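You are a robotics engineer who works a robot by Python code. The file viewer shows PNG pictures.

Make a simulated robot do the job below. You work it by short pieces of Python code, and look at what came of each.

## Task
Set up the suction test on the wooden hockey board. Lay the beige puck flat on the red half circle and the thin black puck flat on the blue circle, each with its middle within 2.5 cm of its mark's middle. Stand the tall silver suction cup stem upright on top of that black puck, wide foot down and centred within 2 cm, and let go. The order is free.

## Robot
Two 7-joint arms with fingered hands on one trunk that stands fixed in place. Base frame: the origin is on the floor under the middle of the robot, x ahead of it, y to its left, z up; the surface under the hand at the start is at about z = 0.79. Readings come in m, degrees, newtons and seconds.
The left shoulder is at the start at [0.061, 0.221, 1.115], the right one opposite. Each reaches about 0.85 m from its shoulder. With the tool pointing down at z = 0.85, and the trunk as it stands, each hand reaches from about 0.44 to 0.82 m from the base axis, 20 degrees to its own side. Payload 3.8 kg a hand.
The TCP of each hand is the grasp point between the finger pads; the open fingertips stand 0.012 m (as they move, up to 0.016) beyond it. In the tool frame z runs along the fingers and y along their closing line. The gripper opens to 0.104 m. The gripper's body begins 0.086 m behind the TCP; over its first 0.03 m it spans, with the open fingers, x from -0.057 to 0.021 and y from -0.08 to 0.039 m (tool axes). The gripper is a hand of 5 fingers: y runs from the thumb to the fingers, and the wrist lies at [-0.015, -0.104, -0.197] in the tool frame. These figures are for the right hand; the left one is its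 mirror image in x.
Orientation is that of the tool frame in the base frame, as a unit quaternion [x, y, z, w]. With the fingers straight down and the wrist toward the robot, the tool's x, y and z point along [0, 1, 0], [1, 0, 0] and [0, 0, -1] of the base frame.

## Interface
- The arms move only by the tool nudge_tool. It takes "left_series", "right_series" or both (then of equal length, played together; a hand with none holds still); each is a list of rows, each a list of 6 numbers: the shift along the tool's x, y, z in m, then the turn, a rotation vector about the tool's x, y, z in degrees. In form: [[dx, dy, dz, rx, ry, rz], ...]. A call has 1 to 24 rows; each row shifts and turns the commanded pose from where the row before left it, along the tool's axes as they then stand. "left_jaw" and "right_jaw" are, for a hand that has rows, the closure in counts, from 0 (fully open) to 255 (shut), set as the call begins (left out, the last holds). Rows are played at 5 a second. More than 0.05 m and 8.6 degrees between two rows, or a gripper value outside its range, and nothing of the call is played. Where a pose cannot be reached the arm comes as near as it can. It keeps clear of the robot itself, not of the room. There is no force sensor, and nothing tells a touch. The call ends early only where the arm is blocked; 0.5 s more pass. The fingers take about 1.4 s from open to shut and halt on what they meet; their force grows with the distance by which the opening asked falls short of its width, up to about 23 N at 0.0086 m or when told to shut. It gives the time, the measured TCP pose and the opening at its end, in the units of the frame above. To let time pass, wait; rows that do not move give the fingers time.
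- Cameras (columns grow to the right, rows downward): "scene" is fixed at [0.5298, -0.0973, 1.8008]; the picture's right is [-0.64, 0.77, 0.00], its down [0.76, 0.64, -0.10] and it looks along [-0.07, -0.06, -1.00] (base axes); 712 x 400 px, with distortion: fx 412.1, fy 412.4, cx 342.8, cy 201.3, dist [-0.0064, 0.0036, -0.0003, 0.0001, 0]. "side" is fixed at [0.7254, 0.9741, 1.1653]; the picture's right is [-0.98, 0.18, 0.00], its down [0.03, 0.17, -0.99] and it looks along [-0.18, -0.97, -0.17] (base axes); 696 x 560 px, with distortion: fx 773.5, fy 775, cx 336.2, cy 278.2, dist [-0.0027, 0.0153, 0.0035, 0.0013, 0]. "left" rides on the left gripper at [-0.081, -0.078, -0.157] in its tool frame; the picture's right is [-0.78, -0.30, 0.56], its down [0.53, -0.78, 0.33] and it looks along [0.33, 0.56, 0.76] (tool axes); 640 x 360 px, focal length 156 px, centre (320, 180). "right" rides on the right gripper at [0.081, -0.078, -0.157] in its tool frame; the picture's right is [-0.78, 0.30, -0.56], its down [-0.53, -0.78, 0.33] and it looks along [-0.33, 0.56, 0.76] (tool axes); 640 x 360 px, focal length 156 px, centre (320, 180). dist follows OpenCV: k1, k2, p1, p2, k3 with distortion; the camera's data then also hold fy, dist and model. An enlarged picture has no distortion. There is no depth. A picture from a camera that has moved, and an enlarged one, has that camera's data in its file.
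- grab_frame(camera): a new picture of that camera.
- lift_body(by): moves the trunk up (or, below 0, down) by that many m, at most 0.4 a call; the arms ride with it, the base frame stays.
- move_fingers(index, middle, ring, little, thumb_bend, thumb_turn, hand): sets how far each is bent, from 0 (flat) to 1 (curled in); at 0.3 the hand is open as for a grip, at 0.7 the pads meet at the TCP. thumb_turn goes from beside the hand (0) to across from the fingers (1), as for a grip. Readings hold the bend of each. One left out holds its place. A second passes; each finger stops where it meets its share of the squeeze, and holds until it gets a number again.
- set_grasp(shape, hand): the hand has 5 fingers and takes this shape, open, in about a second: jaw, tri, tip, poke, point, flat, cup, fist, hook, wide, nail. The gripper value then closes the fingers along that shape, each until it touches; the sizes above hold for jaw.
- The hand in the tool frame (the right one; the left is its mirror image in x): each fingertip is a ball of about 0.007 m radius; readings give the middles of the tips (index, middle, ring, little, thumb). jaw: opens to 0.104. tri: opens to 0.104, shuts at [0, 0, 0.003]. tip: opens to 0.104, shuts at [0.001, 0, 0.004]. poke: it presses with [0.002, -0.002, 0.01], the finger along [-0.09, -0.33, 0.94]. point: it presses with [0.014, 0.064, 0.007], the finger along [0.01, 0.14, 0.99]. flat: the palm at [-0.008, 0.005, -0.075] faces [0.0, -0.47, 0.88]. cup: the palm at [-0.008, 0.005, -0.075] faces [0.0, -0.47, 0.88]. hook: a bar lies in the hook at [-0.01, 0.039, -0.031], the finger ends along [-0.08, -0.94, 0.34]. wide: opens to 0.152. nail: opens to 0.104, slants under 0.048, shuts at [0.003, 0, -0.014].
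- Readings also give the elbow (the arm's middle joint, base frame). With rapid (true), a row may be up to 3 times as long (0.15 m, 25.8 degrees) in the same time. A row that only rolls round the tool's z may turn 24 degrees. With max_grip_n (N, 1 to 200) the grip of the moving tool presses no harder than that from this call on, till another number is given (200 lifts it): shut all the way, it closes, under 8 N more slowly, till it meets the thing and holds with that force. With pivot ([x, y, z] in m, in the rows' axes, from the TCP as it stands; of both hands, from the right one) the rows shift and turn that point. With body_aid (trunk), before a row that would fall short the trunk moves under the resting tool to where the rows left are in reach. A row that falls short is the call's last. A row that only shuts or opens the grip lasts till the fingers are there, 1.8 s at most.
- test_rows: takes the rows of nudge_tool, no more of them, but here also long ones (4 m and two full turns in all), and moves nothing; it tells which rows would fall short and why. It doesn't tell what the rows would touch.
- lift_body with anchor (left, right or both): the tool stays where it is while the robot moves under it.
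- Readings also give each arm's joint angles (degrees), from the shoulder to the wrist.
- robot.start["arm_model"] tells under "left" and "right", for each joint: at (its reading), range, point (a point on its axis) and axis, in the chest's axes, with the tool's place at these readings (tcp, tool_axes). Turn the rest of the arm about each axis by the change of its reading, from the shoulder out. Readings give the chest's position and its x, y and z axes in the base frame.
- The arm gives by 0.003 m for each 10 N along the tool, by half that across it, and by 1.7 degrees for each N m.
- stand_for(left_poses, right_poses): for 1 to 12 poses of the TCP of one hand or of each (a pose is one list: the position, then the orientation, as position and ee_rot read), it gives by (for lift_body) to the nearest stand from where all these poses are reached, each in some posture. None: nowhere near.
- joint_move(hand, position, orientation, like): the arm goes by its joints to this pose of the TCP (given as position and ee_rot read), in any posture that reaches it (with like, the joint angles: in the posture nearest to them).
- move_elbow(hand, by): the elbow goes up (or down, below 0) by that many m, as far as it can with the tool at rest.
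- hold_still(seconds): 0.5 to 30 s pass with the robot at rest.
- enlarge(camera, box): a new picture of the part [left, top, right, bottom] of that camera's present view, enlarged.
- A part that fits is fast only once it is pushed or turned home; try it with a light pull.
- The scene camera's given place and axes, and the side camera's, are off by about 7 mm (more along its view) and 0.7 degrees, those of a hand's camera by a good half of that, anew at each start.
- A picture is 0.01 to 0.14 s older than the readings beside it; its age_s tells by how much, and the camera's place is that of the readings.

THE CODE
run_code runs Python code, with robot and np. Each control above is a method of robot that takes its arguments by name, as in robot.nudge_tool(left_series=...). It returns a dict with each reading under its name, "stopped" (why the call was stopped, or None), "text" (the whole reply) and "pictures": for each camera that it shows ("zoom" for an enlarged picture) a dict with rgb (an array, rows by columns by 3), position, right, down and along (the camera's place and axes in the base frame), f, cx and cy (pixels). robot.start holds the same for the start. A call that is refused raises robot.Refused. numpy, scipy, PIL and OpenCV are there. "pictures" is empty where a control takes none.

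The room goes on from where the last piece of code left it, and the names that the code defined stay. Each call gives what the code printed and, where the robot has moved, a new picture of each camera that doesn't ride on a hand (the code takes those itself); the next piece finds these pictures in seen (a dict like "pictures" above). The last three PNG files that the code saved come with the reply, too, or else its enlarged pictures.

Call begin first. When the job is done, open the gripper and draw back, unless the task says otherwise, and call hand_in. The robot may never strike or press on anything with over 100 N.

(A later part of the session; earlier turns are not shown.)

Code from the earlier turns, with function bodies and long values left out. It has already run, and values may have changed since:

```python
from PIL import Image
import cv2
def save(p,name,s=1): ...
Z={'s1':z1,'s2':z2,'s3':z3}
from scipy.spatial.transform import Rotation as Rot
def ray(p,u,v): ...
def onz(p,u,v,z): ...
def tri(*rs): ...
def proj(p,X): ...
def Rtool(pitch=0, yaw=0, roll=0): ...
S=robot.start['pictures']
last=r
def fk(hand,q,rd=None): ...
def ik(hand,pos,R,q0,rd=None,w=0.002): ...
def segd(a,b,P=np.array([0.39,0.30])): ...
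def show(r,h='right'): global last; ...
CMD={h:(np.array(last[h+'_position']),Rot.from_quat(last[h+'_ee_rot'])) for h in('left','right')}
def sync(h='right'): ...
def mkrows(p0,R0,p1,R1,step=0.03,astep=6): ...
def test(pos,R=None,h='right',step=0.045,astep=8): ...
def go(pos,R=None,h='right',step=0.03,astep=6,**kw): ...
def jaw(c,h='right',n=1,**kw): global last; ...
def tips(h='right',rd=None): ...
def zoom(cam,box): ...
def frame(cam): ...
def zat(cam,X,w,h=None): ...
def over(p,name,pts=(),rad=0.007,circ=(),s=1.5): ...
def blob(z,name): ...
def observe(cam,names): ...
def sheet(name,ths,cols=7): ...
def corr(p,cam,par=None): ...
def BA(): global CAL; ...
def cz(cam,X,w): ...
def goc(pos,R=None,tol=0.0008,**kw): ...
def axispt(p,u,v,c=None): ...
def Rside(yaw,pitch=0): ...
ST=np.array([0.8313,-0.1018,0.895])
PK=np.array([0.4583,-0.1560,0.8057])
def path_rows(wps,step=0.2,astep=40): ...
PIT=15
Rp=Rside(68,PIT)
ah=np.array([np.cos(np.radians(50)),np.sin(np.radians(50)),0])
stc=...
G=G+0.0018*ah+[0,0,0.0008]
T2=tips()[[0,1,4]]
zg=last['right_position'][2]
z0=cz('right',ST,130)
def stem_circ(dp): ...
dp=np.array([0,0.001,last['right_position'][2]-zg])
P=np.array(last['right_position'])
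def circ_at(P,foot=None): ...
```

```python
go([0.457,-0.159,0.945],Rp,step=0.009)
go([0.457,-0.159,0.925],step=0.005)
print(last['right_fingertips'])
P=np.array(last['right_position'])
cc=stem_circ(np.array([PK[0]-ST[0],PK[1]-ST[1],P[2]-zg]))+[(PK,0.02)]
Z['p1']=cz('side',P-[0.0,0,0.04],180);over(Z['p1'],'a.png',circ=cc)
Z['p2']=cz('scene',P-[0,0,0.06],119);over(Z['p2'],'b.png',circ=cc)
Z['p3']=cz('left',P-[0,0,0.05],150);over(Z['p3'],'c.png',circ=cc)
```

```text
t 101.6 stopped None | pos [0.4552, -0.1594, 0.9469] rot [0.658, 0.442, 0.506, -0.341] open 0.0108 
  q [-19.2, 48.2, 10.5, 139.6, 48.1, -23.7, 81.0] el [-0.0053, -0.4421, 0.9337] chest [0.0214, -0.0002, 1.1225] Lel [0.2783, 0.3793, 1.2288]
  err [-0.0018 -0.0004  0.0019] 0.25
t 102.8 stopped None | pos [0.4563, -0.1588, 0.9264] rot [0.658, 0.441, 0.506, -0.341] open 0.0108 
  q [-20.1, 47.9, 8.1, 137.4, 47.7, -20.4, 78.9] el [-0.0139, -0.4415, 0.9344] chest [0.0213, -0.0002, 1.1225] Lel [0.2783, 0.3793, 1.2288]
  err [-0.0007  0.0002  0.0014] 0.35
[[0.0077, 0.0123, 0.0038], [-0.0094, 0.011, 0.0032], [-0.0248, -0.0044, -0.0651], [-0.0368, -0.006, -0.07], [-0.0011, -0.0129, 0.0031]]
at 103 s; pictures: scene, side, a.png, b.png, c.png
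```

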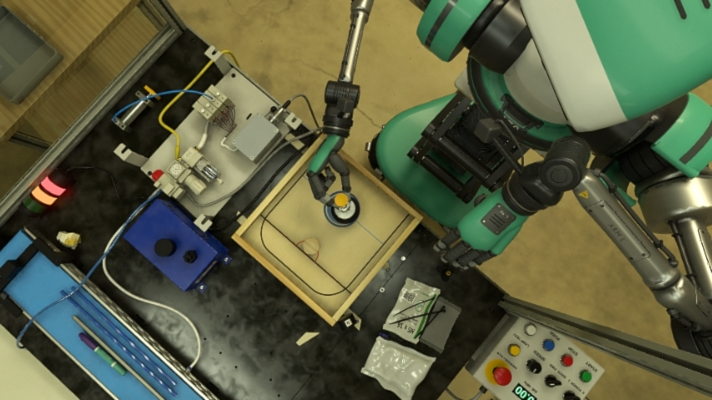

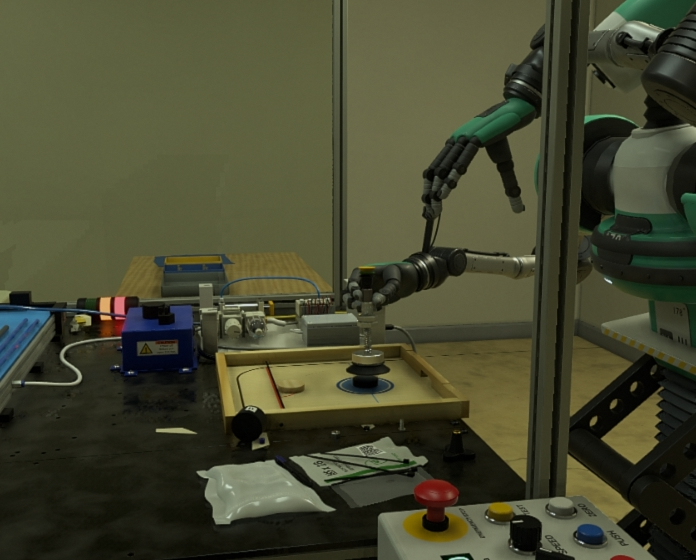

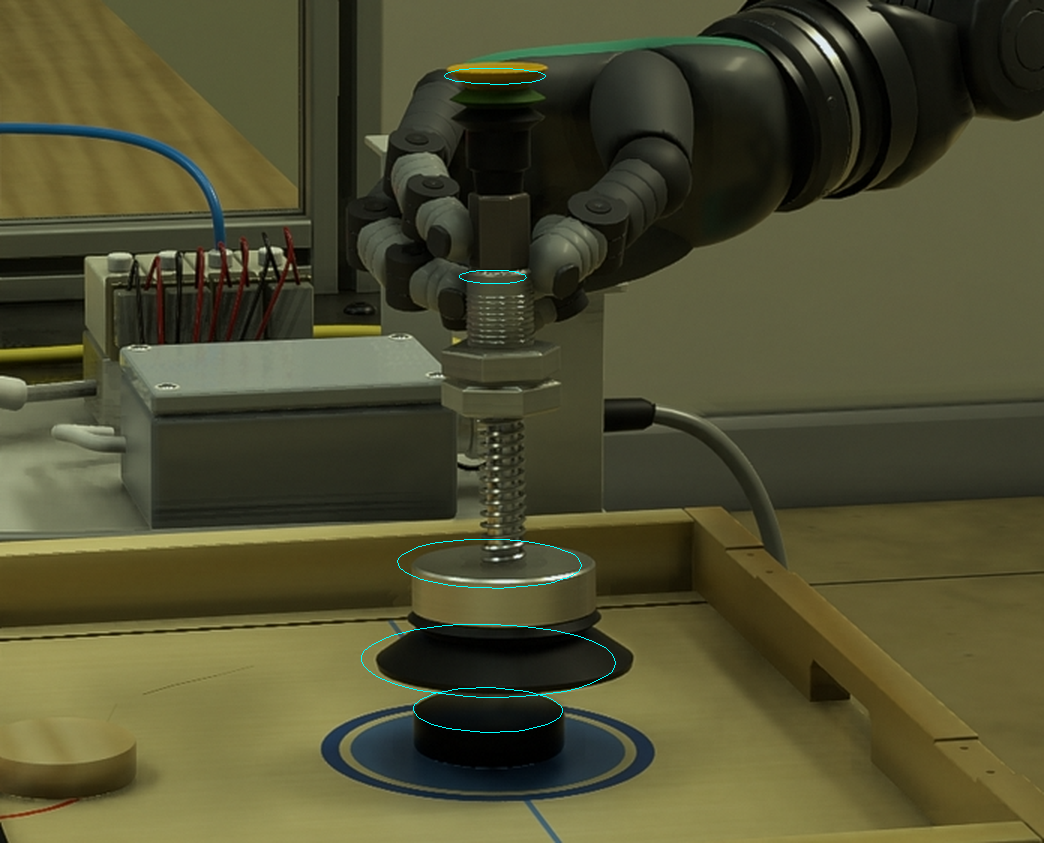

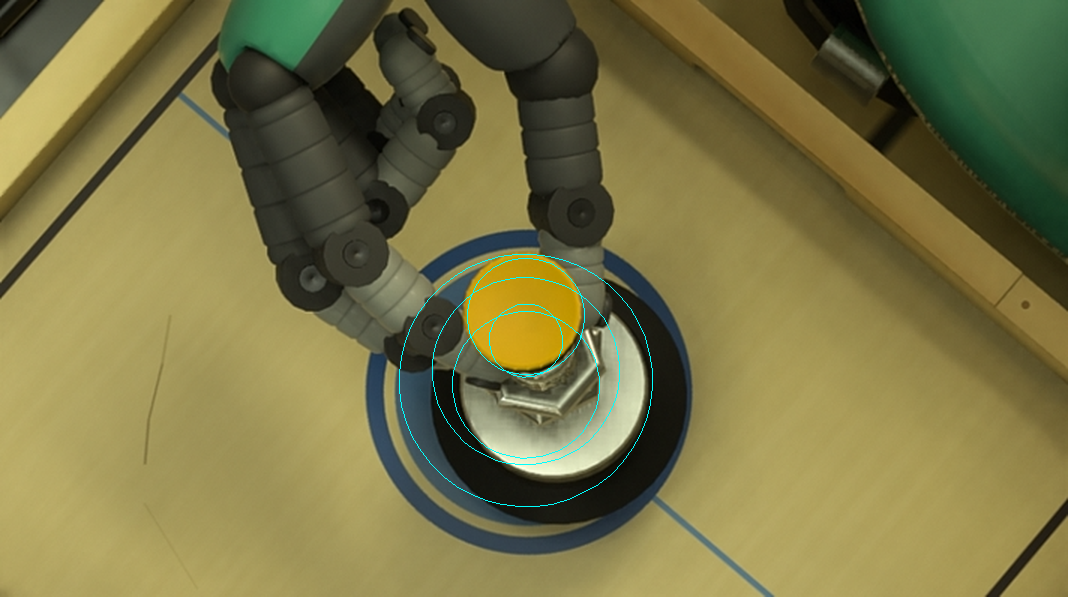

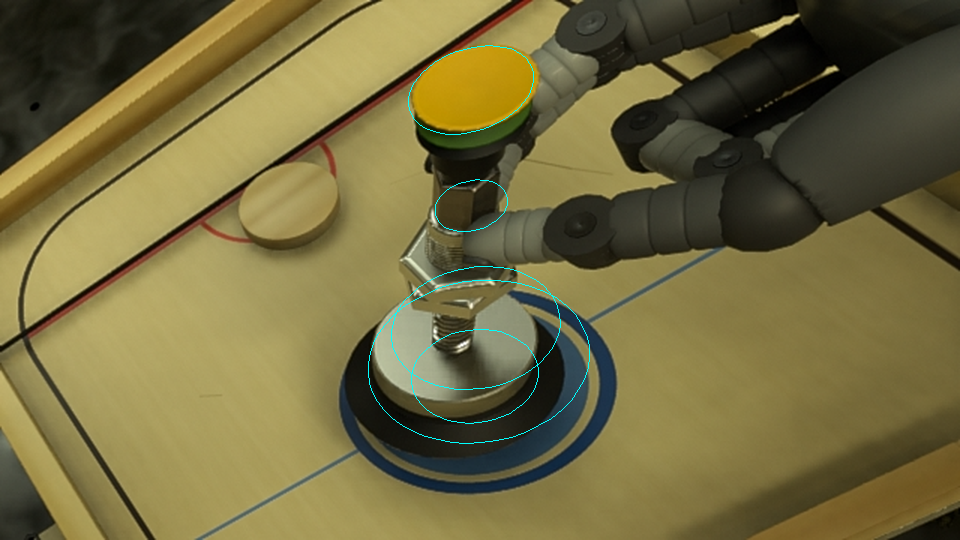

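```python
def tr2(a,b): 
    x,e=tri(ray(Z['p2'],a[0]/1.5,a[1]/1.5),ray(Z['p1'],b[0]/1.5,b[1]/1.5));print(x,e);return x
ft=tr2((559,395),(504.5,659));tp=tr2((523,312),(497,69));dk=tr2((553,386),(504,564))
ax=(tp-ft)/np.linalg.norm(tp-ft);print(ax,np.degrees(np.arccos(ax[2])),np.linalg.norm(tp-ft))
def plumb(ft,ax,target):
    rv=np.cross(ax,[0,0,1]);dR=Rot.from_rotvec(rv)
    P=np.array(last['right_position']);p0,R0=CMD['right']
    newP=np.array(target)+dR.apply(P-ft)
    return p0+(newP-P),dR*R0
p1,R1=plumb(ft,ax,[PK[0],PK[1],PK[2]+0.006])
print(p1,test(p1,R1)['text'][:40])
go(p1,R1,step=0.002,astep=0.8)
print(last['right_fingertips'])
P=np.array(last['right_position'])
cc=stem_circ(np.array([PK[0]-ST[0],PK[1]-ST[1],PK[2]+0.006-0.7913]))+[(PK,0.02)]
Z['p1']=cz('side',P-[0.0,0,0.04],180);over(Z['p1'],'a.png',circ=cc)
Z['p2']=cz('scene',P-[0,0,0.06],119);over(Z['p2'],'b.png',circ=cc)
Z['p3']=cz('left',P-[0,0,0.05],150);over(Z['p3'],'c.png',circ=cc)
```

```text
[ 0.456  -0.1466  0.8225] [0.0002 0.0002]
[ 0.4579 -0.157   0.9797] [0.0003 0.0003]
[ 0.4566 -0.148   0.8482] [0.0003 0.0003]
[ 0.0118 -0.0661  0.9977] 3.848416384474873 0.15758077336487214
[ 0.4581 -0.1615  0.9148] every row is in reach
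right fingertips a
t 104.4 stopped None | pos [0.4575, -0.1606, 0.917] rot [0.666, 0.461, 0.494, -0.316] open 0.0108 
  q [-19.7, 47.9, 7.4, 137.0, 45.0, -21.5, 77.5] el [-0.0103, -0.4409, 0.9304] chest [0.0212, -0.0002, 1.1225] Lel [0.2783, 0.3793, 1.2288]
  err [-0.0006  0.0009  0.0022] 0.14
[[0.0077, 0.0123, 0.0038], [-0.0094, 0.011, 0.0032], [-0.0248, -0.0044, -0.0651], [-0.0368, -0.006, -0.07], [-0.0011, -0.0129, 0.0031]]
at 104 s; pictures: scene, side, a.png, b.png, c.png
```

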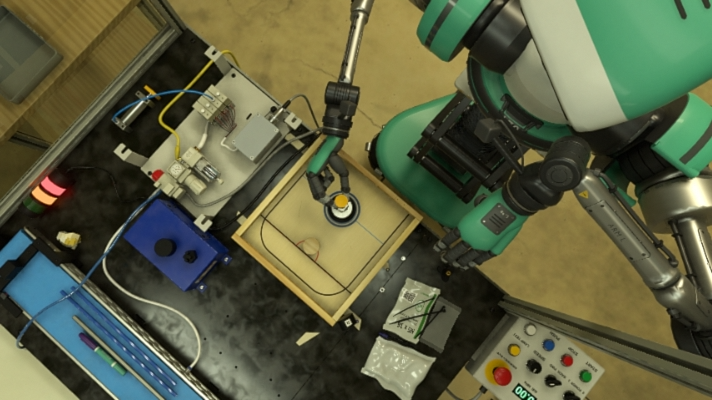

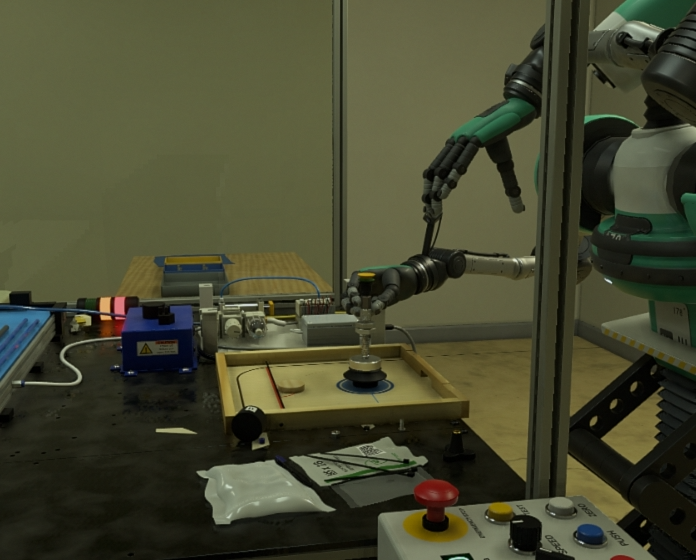

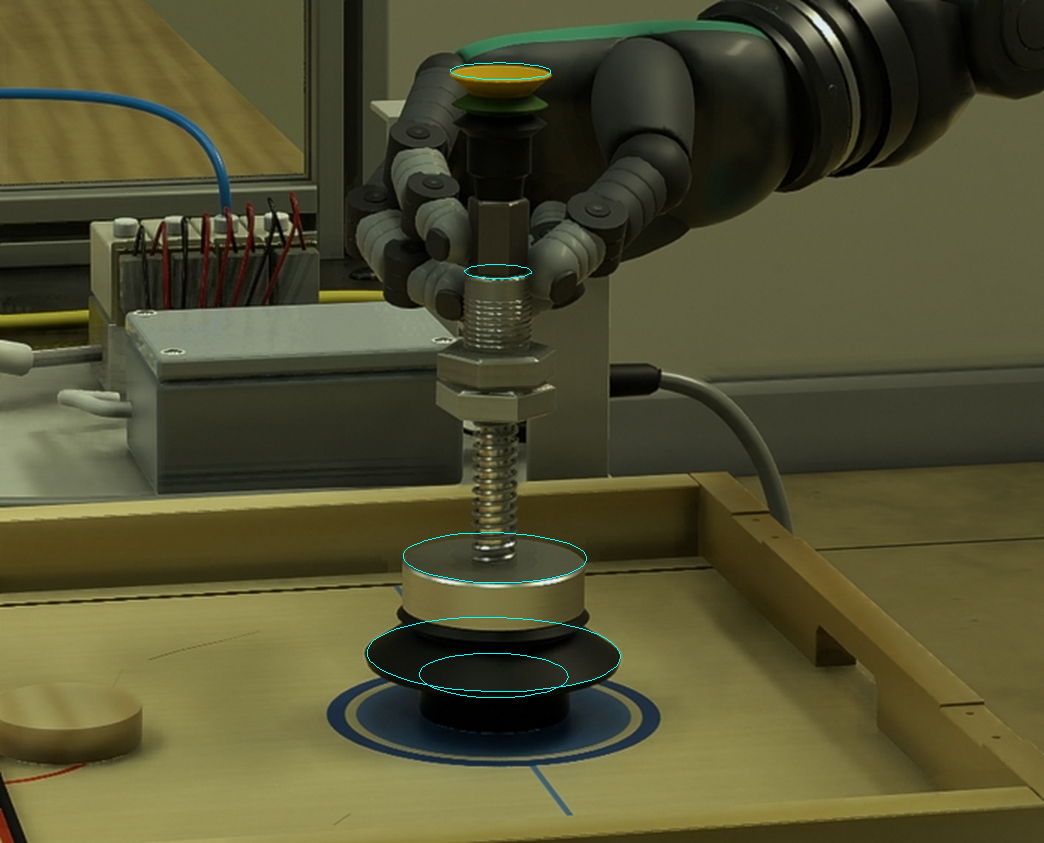

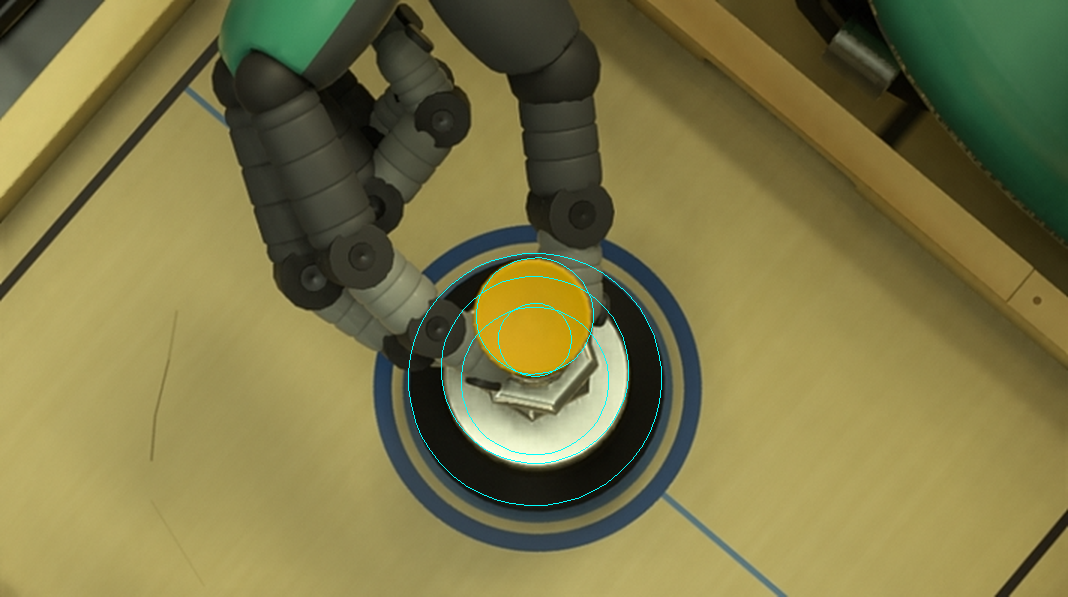

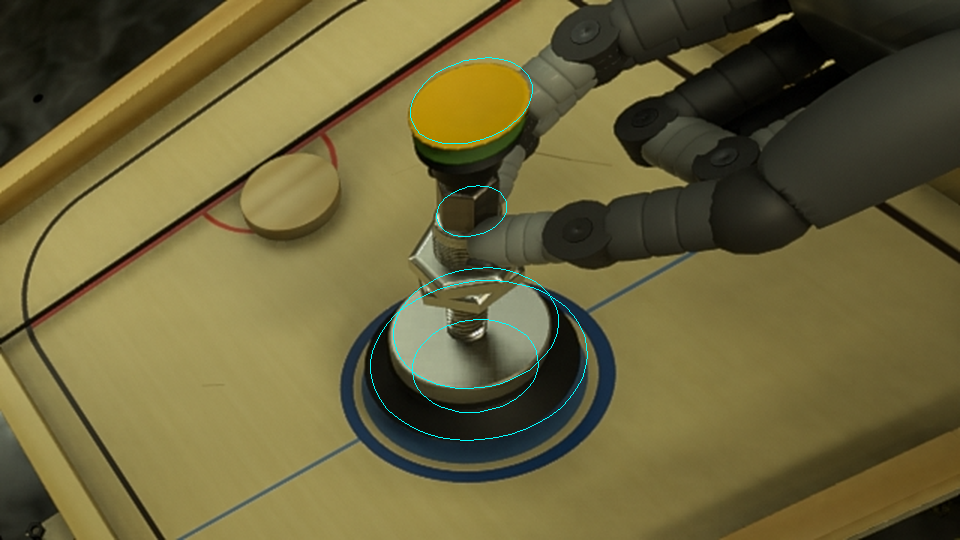

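```python
box=[310,255,426,349]
def topz():
    z=corr(zoom('side',box),'side')
    im=cv2.GaussianBlur(z['rgb'].astype(float),(0,0),1.0);R_,G_,B_=im[...,0],im[...,1],im[...,2]
    m=((R_-B_>70)&(B_<0.35*R_)&(R_>G_*1.1)).astype(np.uint8)
    m[300:]=0
    n,l,st,ce=cv2.connectedComponentsWithStats(m);i=1+np.argmax(st[1:,4])
    return axispt(z,ce[i][0]+.5,ce[i][1]+.5,PK),z
p0,R0=CMD['right']
print('start',topz()[0],last['right_position'])
for dz in (0.003,0.0055,0.0075):
    go(p0-[0,0.0003,dz],step=0.0013)
    t,z=topz();print('==',dz,t,last['right_position'],t[2]-last['right_position'][2])
P=np.array(last['right_position'])
cc=stem_circ(np.array([PK[0]-ST[0],PK[1]-ST[1],PK[2]-0.7913]))+[(PK,0.02)]
Z['p1']=cz('side',P-[0.0,0,0.04],180);over(Z['p1'],'a.png',circ=cc)
Z['p2']=cz('scene',P-[0,0,0.06],119);over(Z['p2'],'b.png',circ=cc)
```

```text
start [ 0.4585 -0.156   0.9688] [0.4575, -0.1606, 0.917]
t 105.3 stopped None | pos [0.4573, -0.1599, 0.9133] rot [0.666, 0.461, 0.494, -0.316] open 0.0085 
  q [-19.7, 47.7, 7.0, 136.7, 44.8, -21.2, 77.2] el [-0.0103, -0.4409, 0.9304] chest [0.0212, -0.0002, 1.1225] Lel [0.2783, 0.3793, 1.2288]
  err [-0.0008  0.0019  0.0015] 0.14
== 0.003 [ 0.4588 -0.1561  0.9669] [0.4573, -0.1599, 0.9133] 0.05357921989409653
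t 106.2 stopped None | pos [0.4556, -0.1615, 0.9112] rot [0.666, 0.461, 0.494, -0.316] open 0.0084 
  q [-20.0, 47.9, 7.0, 136.5, 45.0, -20.6, 77.0] el [-0.0091, -0.4399, 0.9337] chest [0.021, -0.0001, 1.1225] Lel [0.2783, 0.3793, 1.2288]
  err [-0.0025  0.0003  0.0019] 0.14
== 0.0055 [ 0.4585 -0.156   0.9653] [0.4556, -0.1615, 0.9112] 0.05410135389322557
t 106.7 stopped None | pos [0.4569, -0.1611, 0.9117] rot [0.665, 0.462, 0.495, -0.316] open 0.0084 
  q [-19.9, 47.9, 6.8, 136.3, 45.0, -20.5, 76.9] el [-0.0091, -0.4399, 0.9337] chest [0.0209, -0.0, 1.1226] Lel [0.2783, 0.3793, 1.2288]
  err [-0.0012  0.0007  0.0044] 0.17
== 0.0075 [ 0.4587 -0.1561  0.965 ] [0.4569, -0.1611, 0.9117] 0.053275406611791754
at 107 s; pictures: scene, side, a.png, b.png
```

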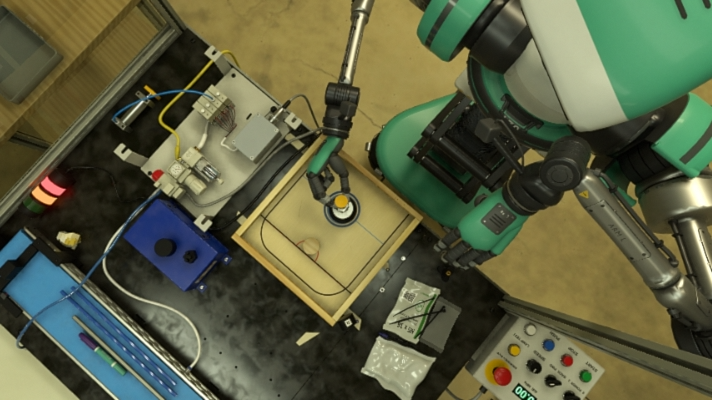

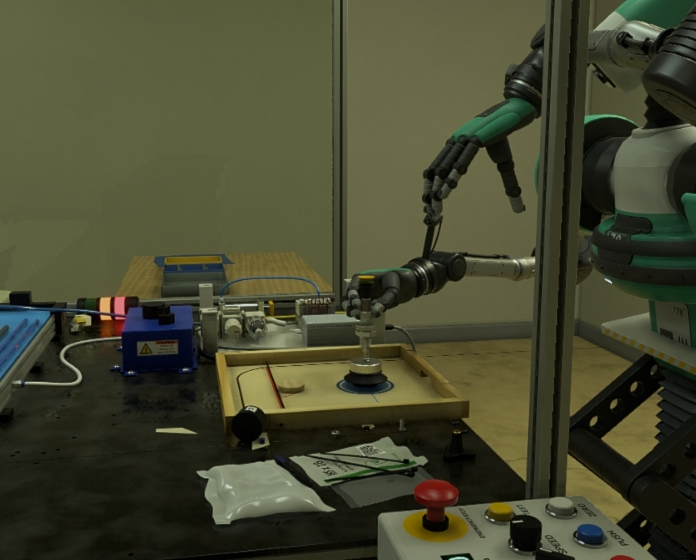

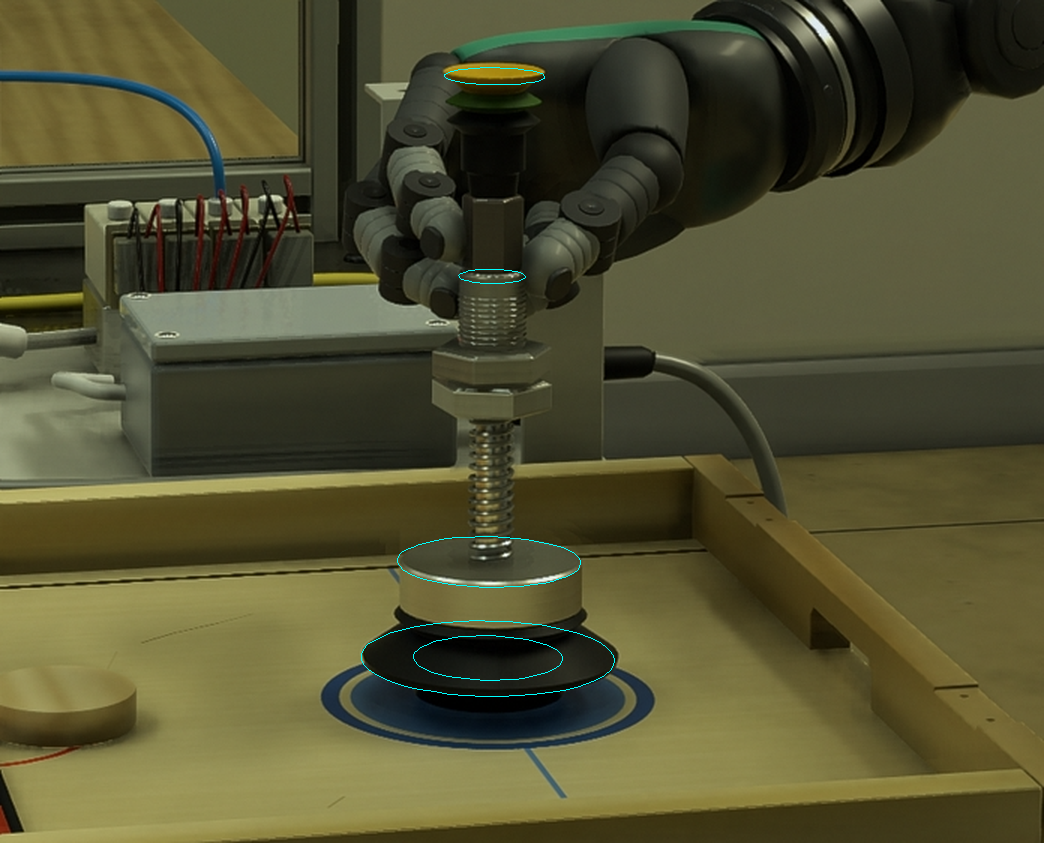

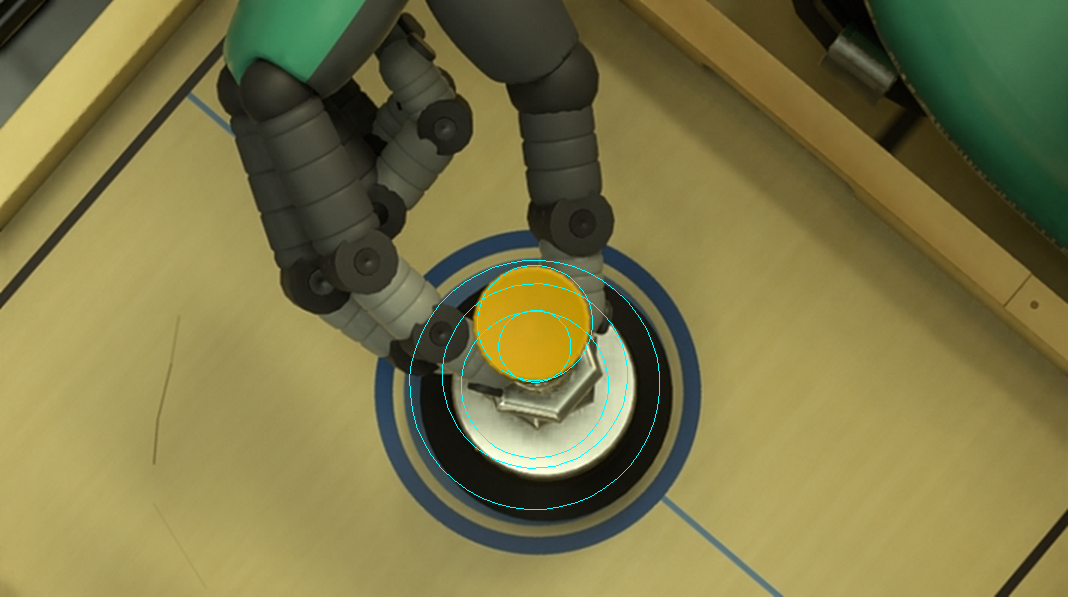

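```python
p0,R0=CMD['right']
go(p0+[0,0.002,0.001],step=0.001)
print(topz()[0])
jaw(255,n=3,max_grip_n=4)
jaw(255,n=2,max_grip_n=1.5)
print(topz()[0])
jaw(205,n=3)
jaw(170,n=3)
jaw(110,n=4)
show(last)
print(topz()[0])
P=np.array(last['right_position'])
Z['p1']=cz('side',P-[0.0,0,0.04],180);over(Z['p1'],'a.png',circ=cc)
Z['p2']=cz('scene',P-[0,0,0.06],119);over(Z['p2'],'b.png',circ=cc)
```

```text
t 107.6 stopped None | pos [0.4566, -0.1584, 0.9113] rot [0.666, 0.461, 0.494, -0.316] open 0.0084 
  q [-19.6, 47.3, 6.5, 136.5, 44.4, -21.1, 77.0] el [-0.0088, -0.4385, 0.933] chest [0.0211, -0.0002, 1.1225] Lel [0.2783, 0.3793, 1.2288]
  err [-0.0015  0.0014  0.003 ] 0.14
[ 0.4578 -0.1559  0.9639]
jaw 255 open 0.0097 bend [0.66, 0.67, 1.0, 1.0, 0.65, 1.0] 
   [[0.008, 0.012, 0.0043], [-0.0091, 0.0105, 0.0046], [-0.0248, -0.0044, -0.0651], [-0.0368, -0.006, -0.07], [-0.0002, -0.0137, 0.0032]] None
jaw 255 open 0.0111 bend [0.66, 0.66, 0.98, 0.99, 0.65, 1.0] 
   [[0.0088, 0.0119, 0.0037], [-0.0086, 0.0122, 0.004], [-0.0244, -0.0071, -0.0604], [-0.0364, -0.0068, -0.0665], [0.0002, -0.015, 0.0028]] None
[ 0.4577 -0.1558  0.9639]
jaw 205 open 0.0188 bend [0.62, 0.62, 0.95, 0.96, 0.63, 1.0] 
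   [[0.0089, 0.0178, 0.0036], [-0.0098, 0.017, 0.0041], [-0.0247, -0.007, -0.0553], [-0.0371, -0.0083, -0.0623], [0.0001, -0.018, 0.0032]] None
jaw 170 open 0.0318 bend [0.57, 0.57, 0.95, 0.96, 0.58, 1.0] 
   [[0.0084, 0.0242, 0.0042], [-0.0097, 0.0238, 0.0044], [-0.0247, -0.007, -0.0553], [-0.0371, -0.0083, -0.0623], [0.0007, -0.0255, 0.0031]] None
jaw 110 open 0.0589 bend [0.47, 0.47, 0.95, 0.96, 0.47, 1.0] 
   [[0.0092, 0.0376, 0.0041], [-0.0091, 0.0372, 0.0042], [-0.0247, -0.007, -0.0553], [-0.0371, -0.0083, -0.0623], [0.0009, -0.0383, 0.0039]] None
t 113.9 stopped None | pos [0.4567, -0.1584, 0.9114] rot [0.666, 0.461, 0.495, -0.316] open 0.0589 
  q [-19.5, 47.3, 6.4, 136.5, 44.4, -21.0, 77.0] el [-0.0088, -0.4385, 0.933] chest [0.021, -0.0002, 1.1225] Lel [0.2783, 0.3793, 1.2288]
[ 0.4577 -0.1559  0.9637]
at 114 s; pictures: scene, side, a.png, b.png
```

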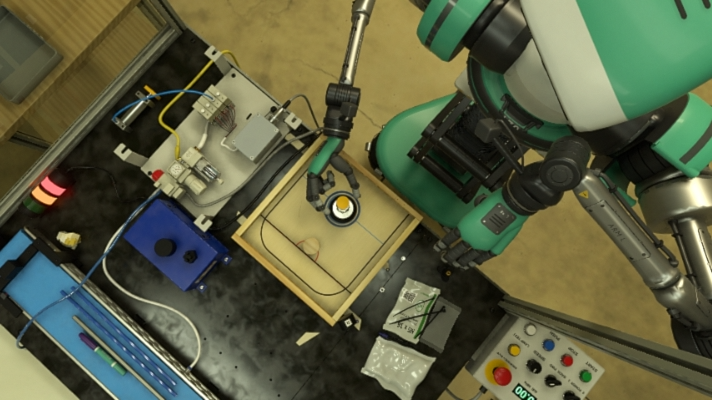

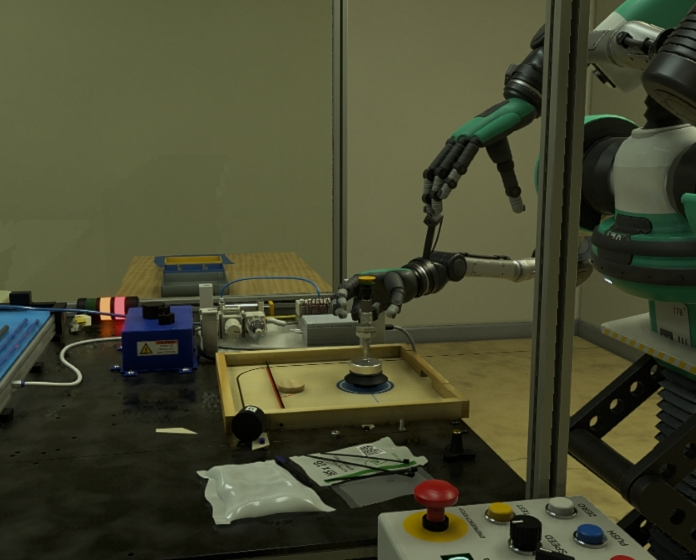

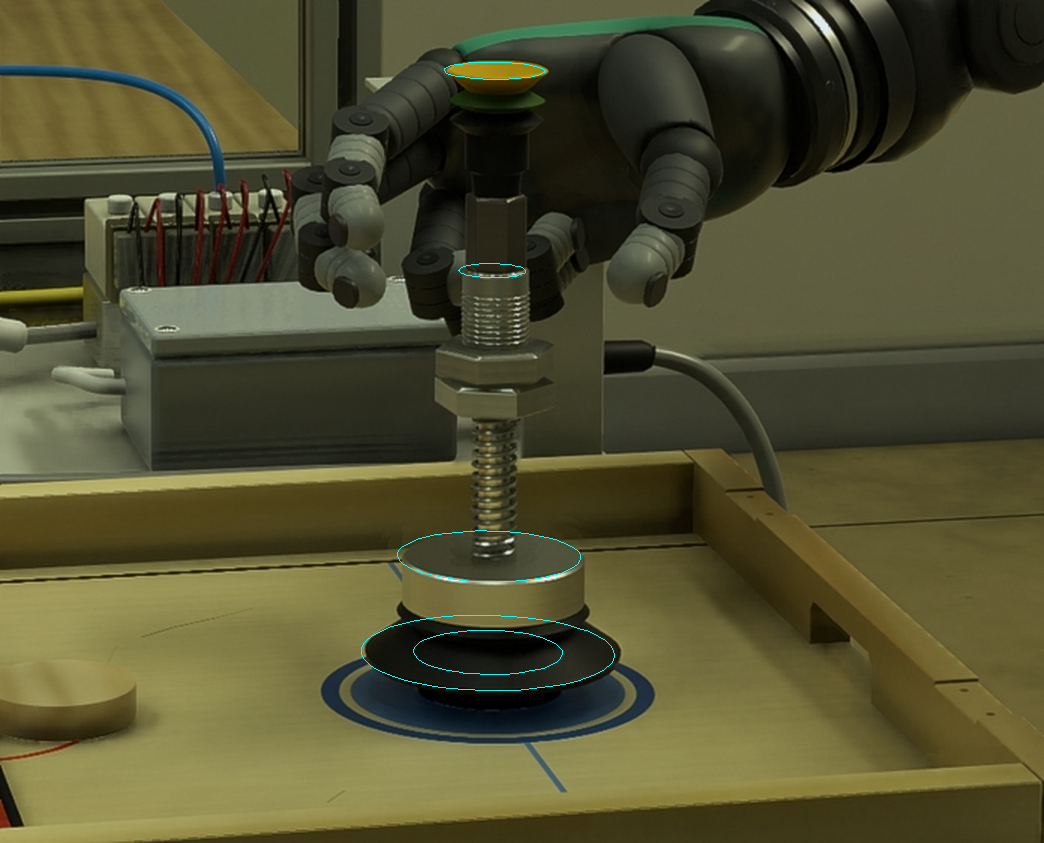

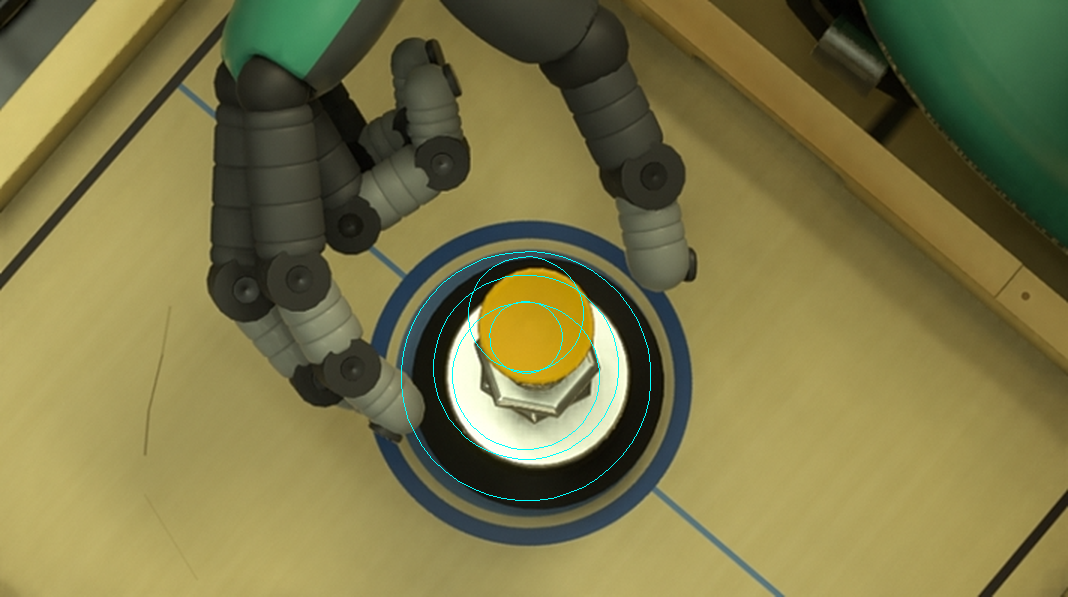

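```python
jaw(60,n=3,max_grip_n=20)
p0,R0=CMD['right']
ap=np.array([np.cos(np.radians(68)),np.sin(np.radians(68)),0])
w1=p0-0.035*ap+[0,0,0.025];w2=p0-0.06*ap+[0.01,0,0.07];w3=np.array([0.50,-0.32,1.05])
print(robot.test_rows(right_series=path_rows([(w1,R0),(w2,R0),(w3,R0)]))['text'][:300])
go(w1,step=0.006)
go(w2,step=0.01)
print(topz()[0])
```

```text
jaw 60 open 0.0815 bend [0.4, 0.4, 0.95, 0.96, 0.38, 0.99] 
   [[0.0089, 0.0458, 0.0043], [-0.0077, 0.0469, 0.0044], [-0.0247, -0.007, -0.0553], [-0.0371, -0.0083, -0.0623], [0.0001, -0.0484, 0.0033]] None
every row is in reach
right fingertips at the last pose, as now bent (base frame): [[0.544, -0.331, 1.06], [0.543, -0.337, 1.044], [0.47, -0.374, 1.045], [0.465, -0.382, 1.035], [0.455, -0.299, 1.049]]
t 117.1 stopped None | pos [0.4427, -0.1902, 0.9342] rot [0.666, 0.461, 0.494, -0.315] open 0.0815 
  q [-32.0, 54.7, 21.2, 139.0, 55.5, -16.3, 75.4] el [-0.027, -0.463, 0.977] chest [0.0209, -0.0002, 1.1225] Lel [0.2783, 0.3793, 1.2288]
  err [-0.0022  0.002   0.0009] 0.17
t 118.7 stopped None | pos [0.444, -0.2139, 0.979] rot [0.666, 0.462, 0.494, -0.316] open 0.0815 
  q [-41.0, 59.2, 37.8, 140.6, 69.6, -17.1, 72.4] el [-0.0306, -0.4809, 1.0153] chest [0.0212, -0.0, 1.1232] Lel [0.2813, 0.3796, 1.2314]
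  err [-0.0016  0.0015  0.0007] 0.04
[ 0.4577 -0.1559  0.9636]
at 119 s; pictures: scene, side, 252_zoom.png
```

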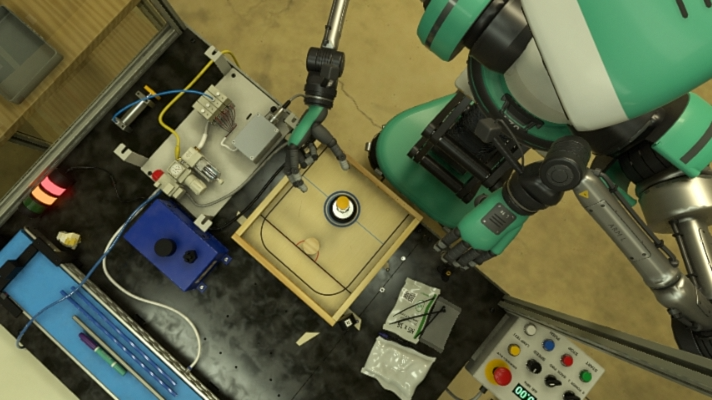

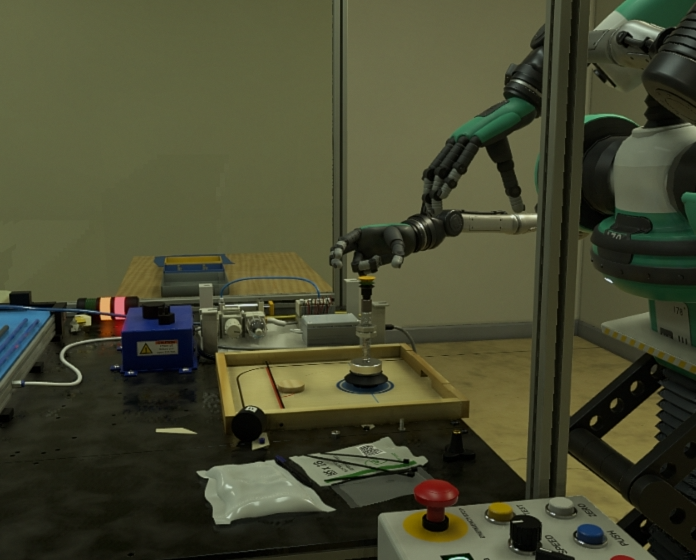

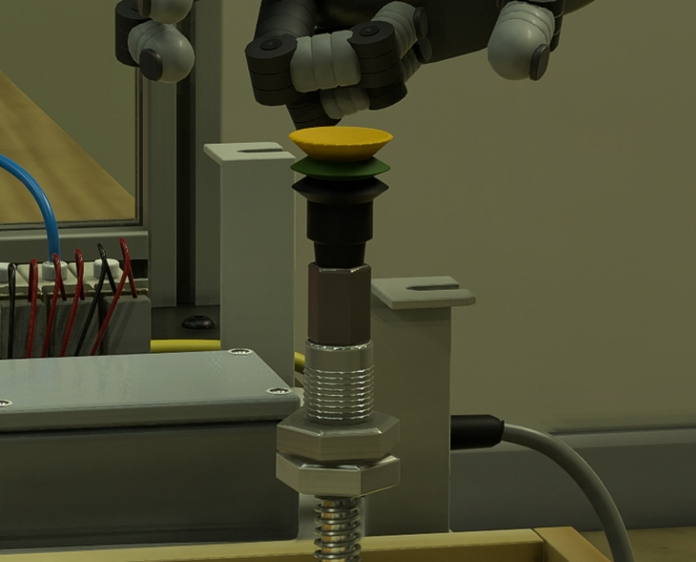

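```python
go(w3,step=0.02)
jaw(0,n=3)
show(robot.hold_still(seconds=5))
print(topz()[0])
f1=cz('scene',np.array([0.515,-0.153,0.80]),130);over(f1,'a.png')
f2=cz('side',np.array([0.515,-0.153,0.87]),200);over(f2,'b.png')
Z['f1']=f1;Z['f2']=f2
a=frame('scene')['rgb'];b=S['scene']['rgb'];c=frame('side')['rgb'];d=S['side']['rgb']
def df(a,b):
    a=cv2.GaussianBlur(a.astype(float),(0,0),1);b=cv2.GaussianBlur(b.astype(float),(0,0),1)
    return np.clip(np.abs(a*b.mean()/a.mean()-b).max(2)*4,0,255).astype(np.uint8)
im=Image.new('L',(1408,560));im.paste(Image.fromarray(df(a,b)),(0,0));im.paste(Image.fromarray(df(c,d)),(712,0));im.save('c.png')
```

```text
t 121.1 stopped None | pos [0.5009, -0.3187, 1.0509] rot [0.666, 0.461, 0.494, -0.317] open 0.0815 
  q [-30.8, 65.7, 48.1, 120.9, 109.8, -31.1, 43.9] el [0.0121, -0.4968, 1.032] chest [0.0214, -0.0, 1.1231] Lel [0.2813, 0.3796, 1.2314]
  err [0.0009 0.0013 0.0009] 0.18
jaw 0 open 0.0975 bend [0.3, 0.3, 0.95, 0.96, 0.35, 0.97] 
   [[0.0095, 0.058, 0.0031], [-0.0083, 0.0594, 0.0042], [-0.0247, -0.007, -0.0553], [-0.0371, -0.0083, -0.0623], [0.0008, -0.0581, 0.0011]] None
t 131.9 stopped None | pos [0.5009, -0.3187, 1.0511] rot [0.665, 0.46, 0.495, -0.317] open 0.0975 
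  q [-30.8, 65.7, 48.1, 121.0, 109.8, -31.0, 43.9] el [0.0121, -0.4968, 1.032] chest [0.0214, -0.0, 1.1231] Lel [0.2813, 0.3796, 1.2314]
[ 0.4577 -0.1559  0.9636]
at 134 s; pictures: scene, side, a.png, b.png, c.png
```

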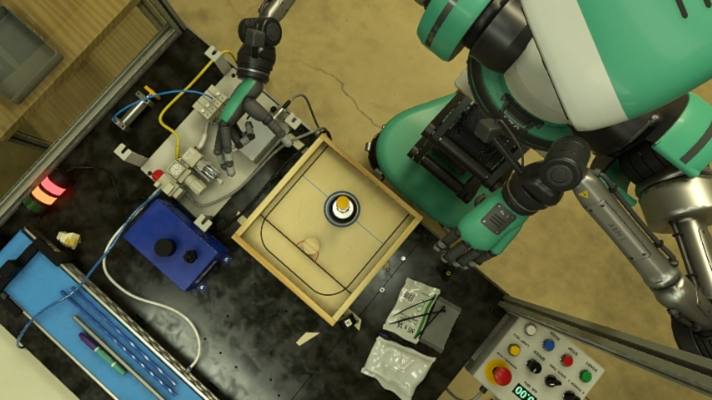

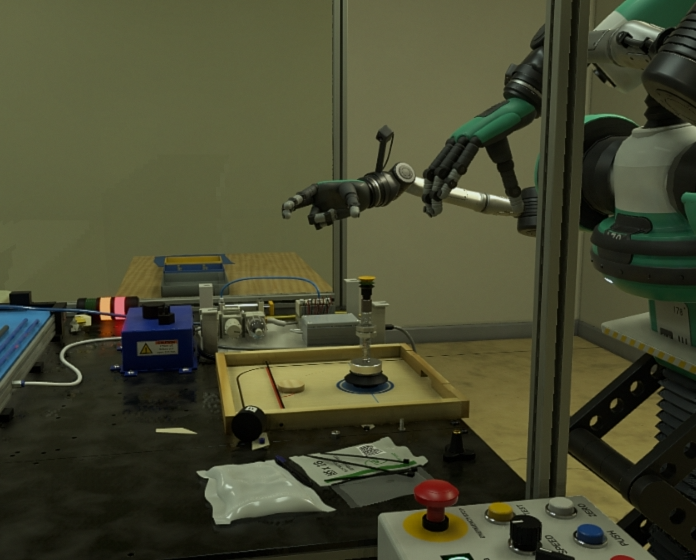

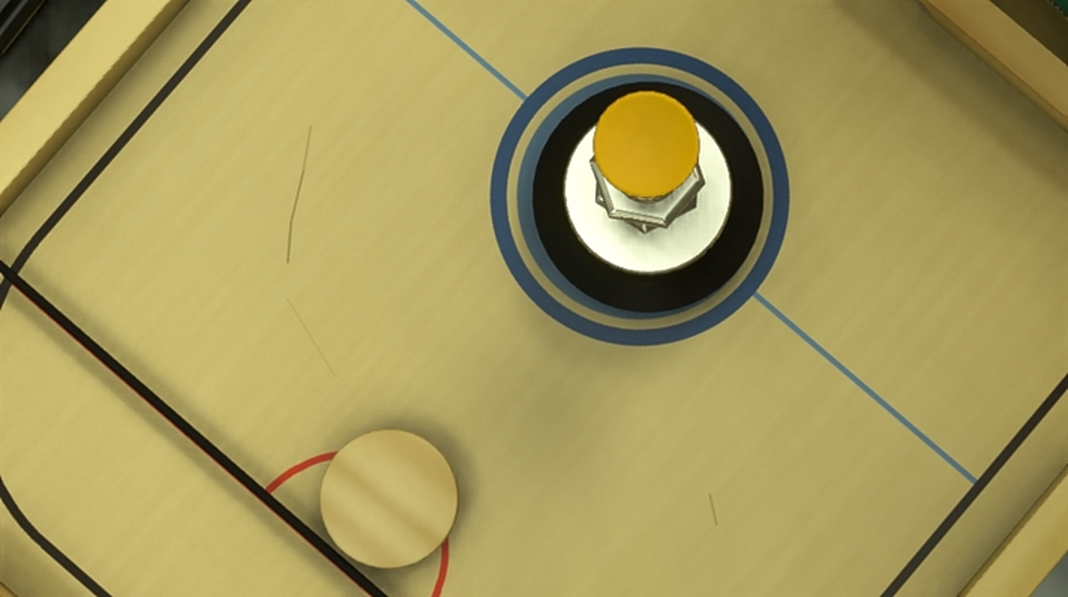

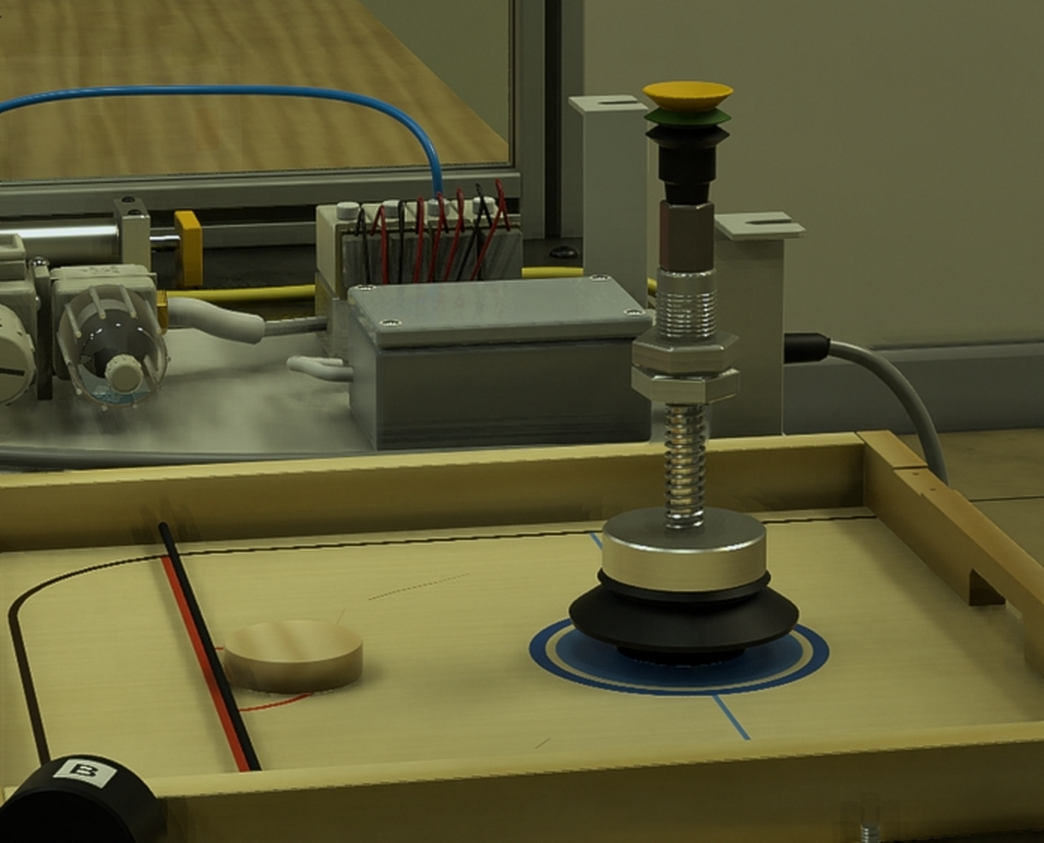

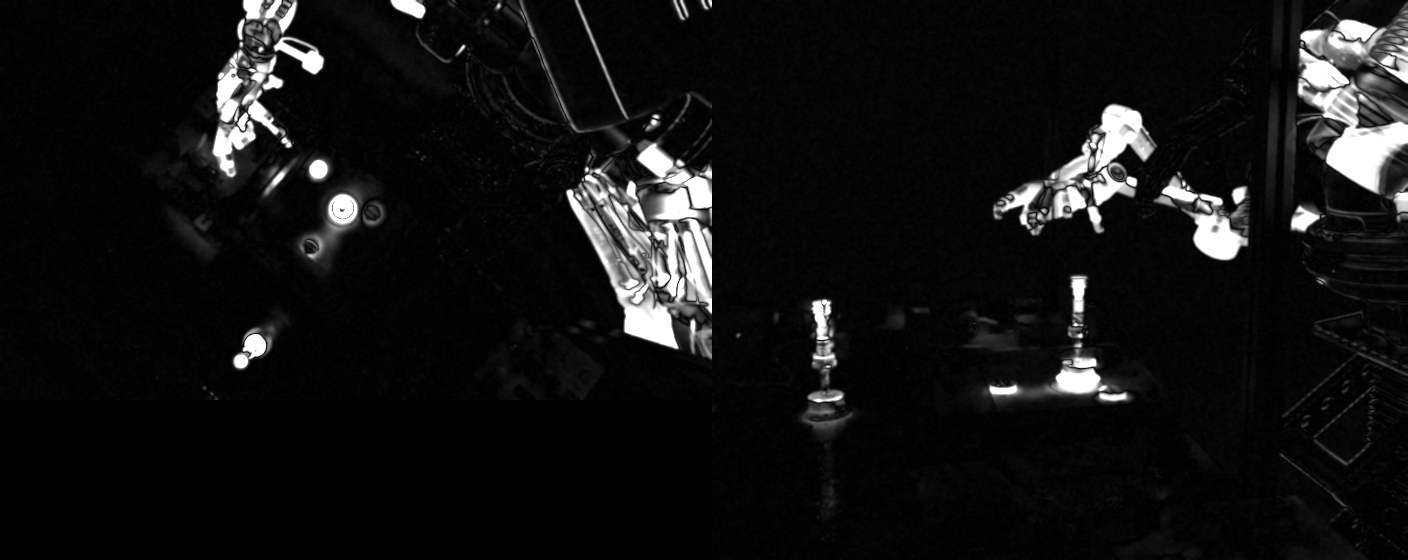

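```python
zn=zoom('scene',[90,0,360,230])
A=Image.fromarray(Z['s5']['rgb']).crop((350,200,580,398)).resize((690,594),Image.LANCZOS);Bn=Image.fromarray(zn['rgb']).crop((350,200,580,398)).resize((690,594),Image.LANCZOS)
im=Image.new('RGB',(1380,594));im.paste(A,(0,0));im.paste(Bn,(690,0));im.save('a.png')
def t3(a,b): return tri(ray(Z['f1'],a[0]/1.5,a[1]/1.5),ray(Z['f2'],b[0]/1.5,b[1]/1.5))[0]
bg=t3((389,498),(293,641));ftc=t3((648,197),(684,617));tpc=t3((647,144),(688,90));bl=t3((640,196),(679,650))
print('beige',bg,'to arc centre',np.linalg.norm(bg[:2]-[0.598,-0.1516]),'to centroid',np.linalg.norm(bg[:2]-[0.585,-0.1516]))
print('blue',bl,'foot',ftc,'top',tpc,'foot-puck',np.linalg.norm((ftc-PK)[:2]),'tilt',np.degrees(np.arctan2(np.linalg.norm((tpc-ftc)[:2]),(tpc-ftc)[2])))
```

```text
beige [ 0.5748 -0.1526  0.8047] to arc centre 0.023246437511188385 to centroid 0.010275428183510288
blue [ 0.4585 -0.1549  0.7948] foot [ 0.4578 -0.1522  0.8057] top [ 0.4586 -0.1523  0.9648] foot-puck 0.0038050876321076713 tilt 0.28255468510086557
at 136 s; pictures: a.png
```

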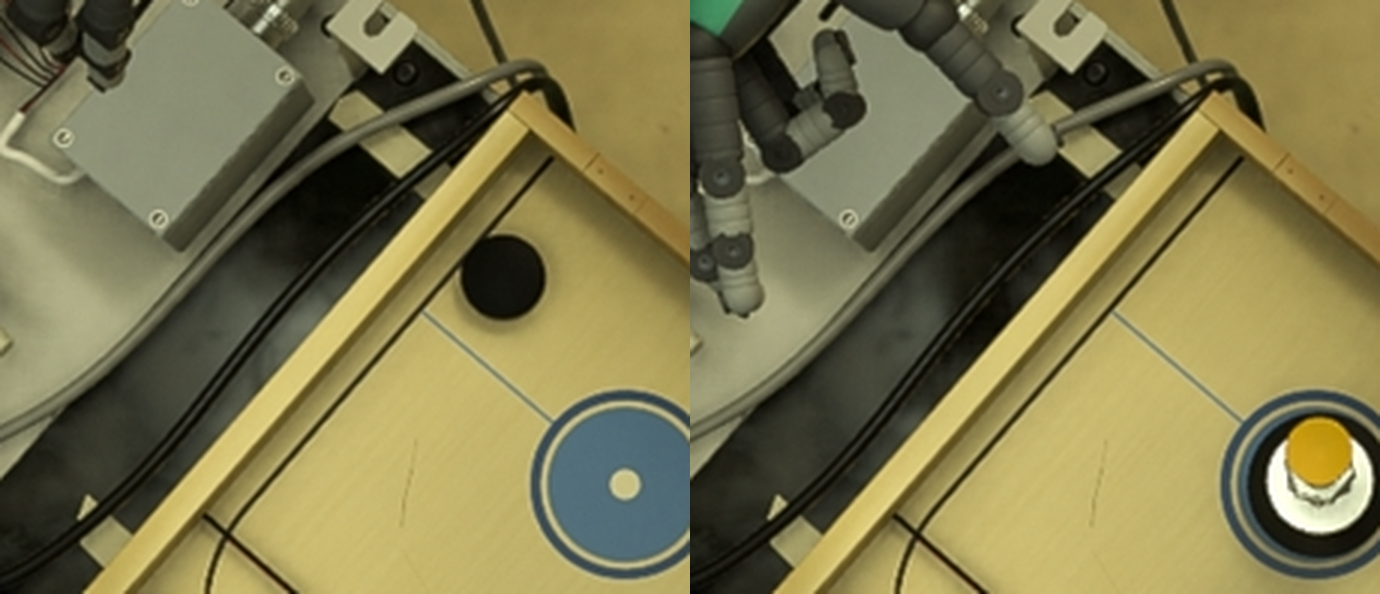

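Request:
hand_in()

```text
Handed in.
```

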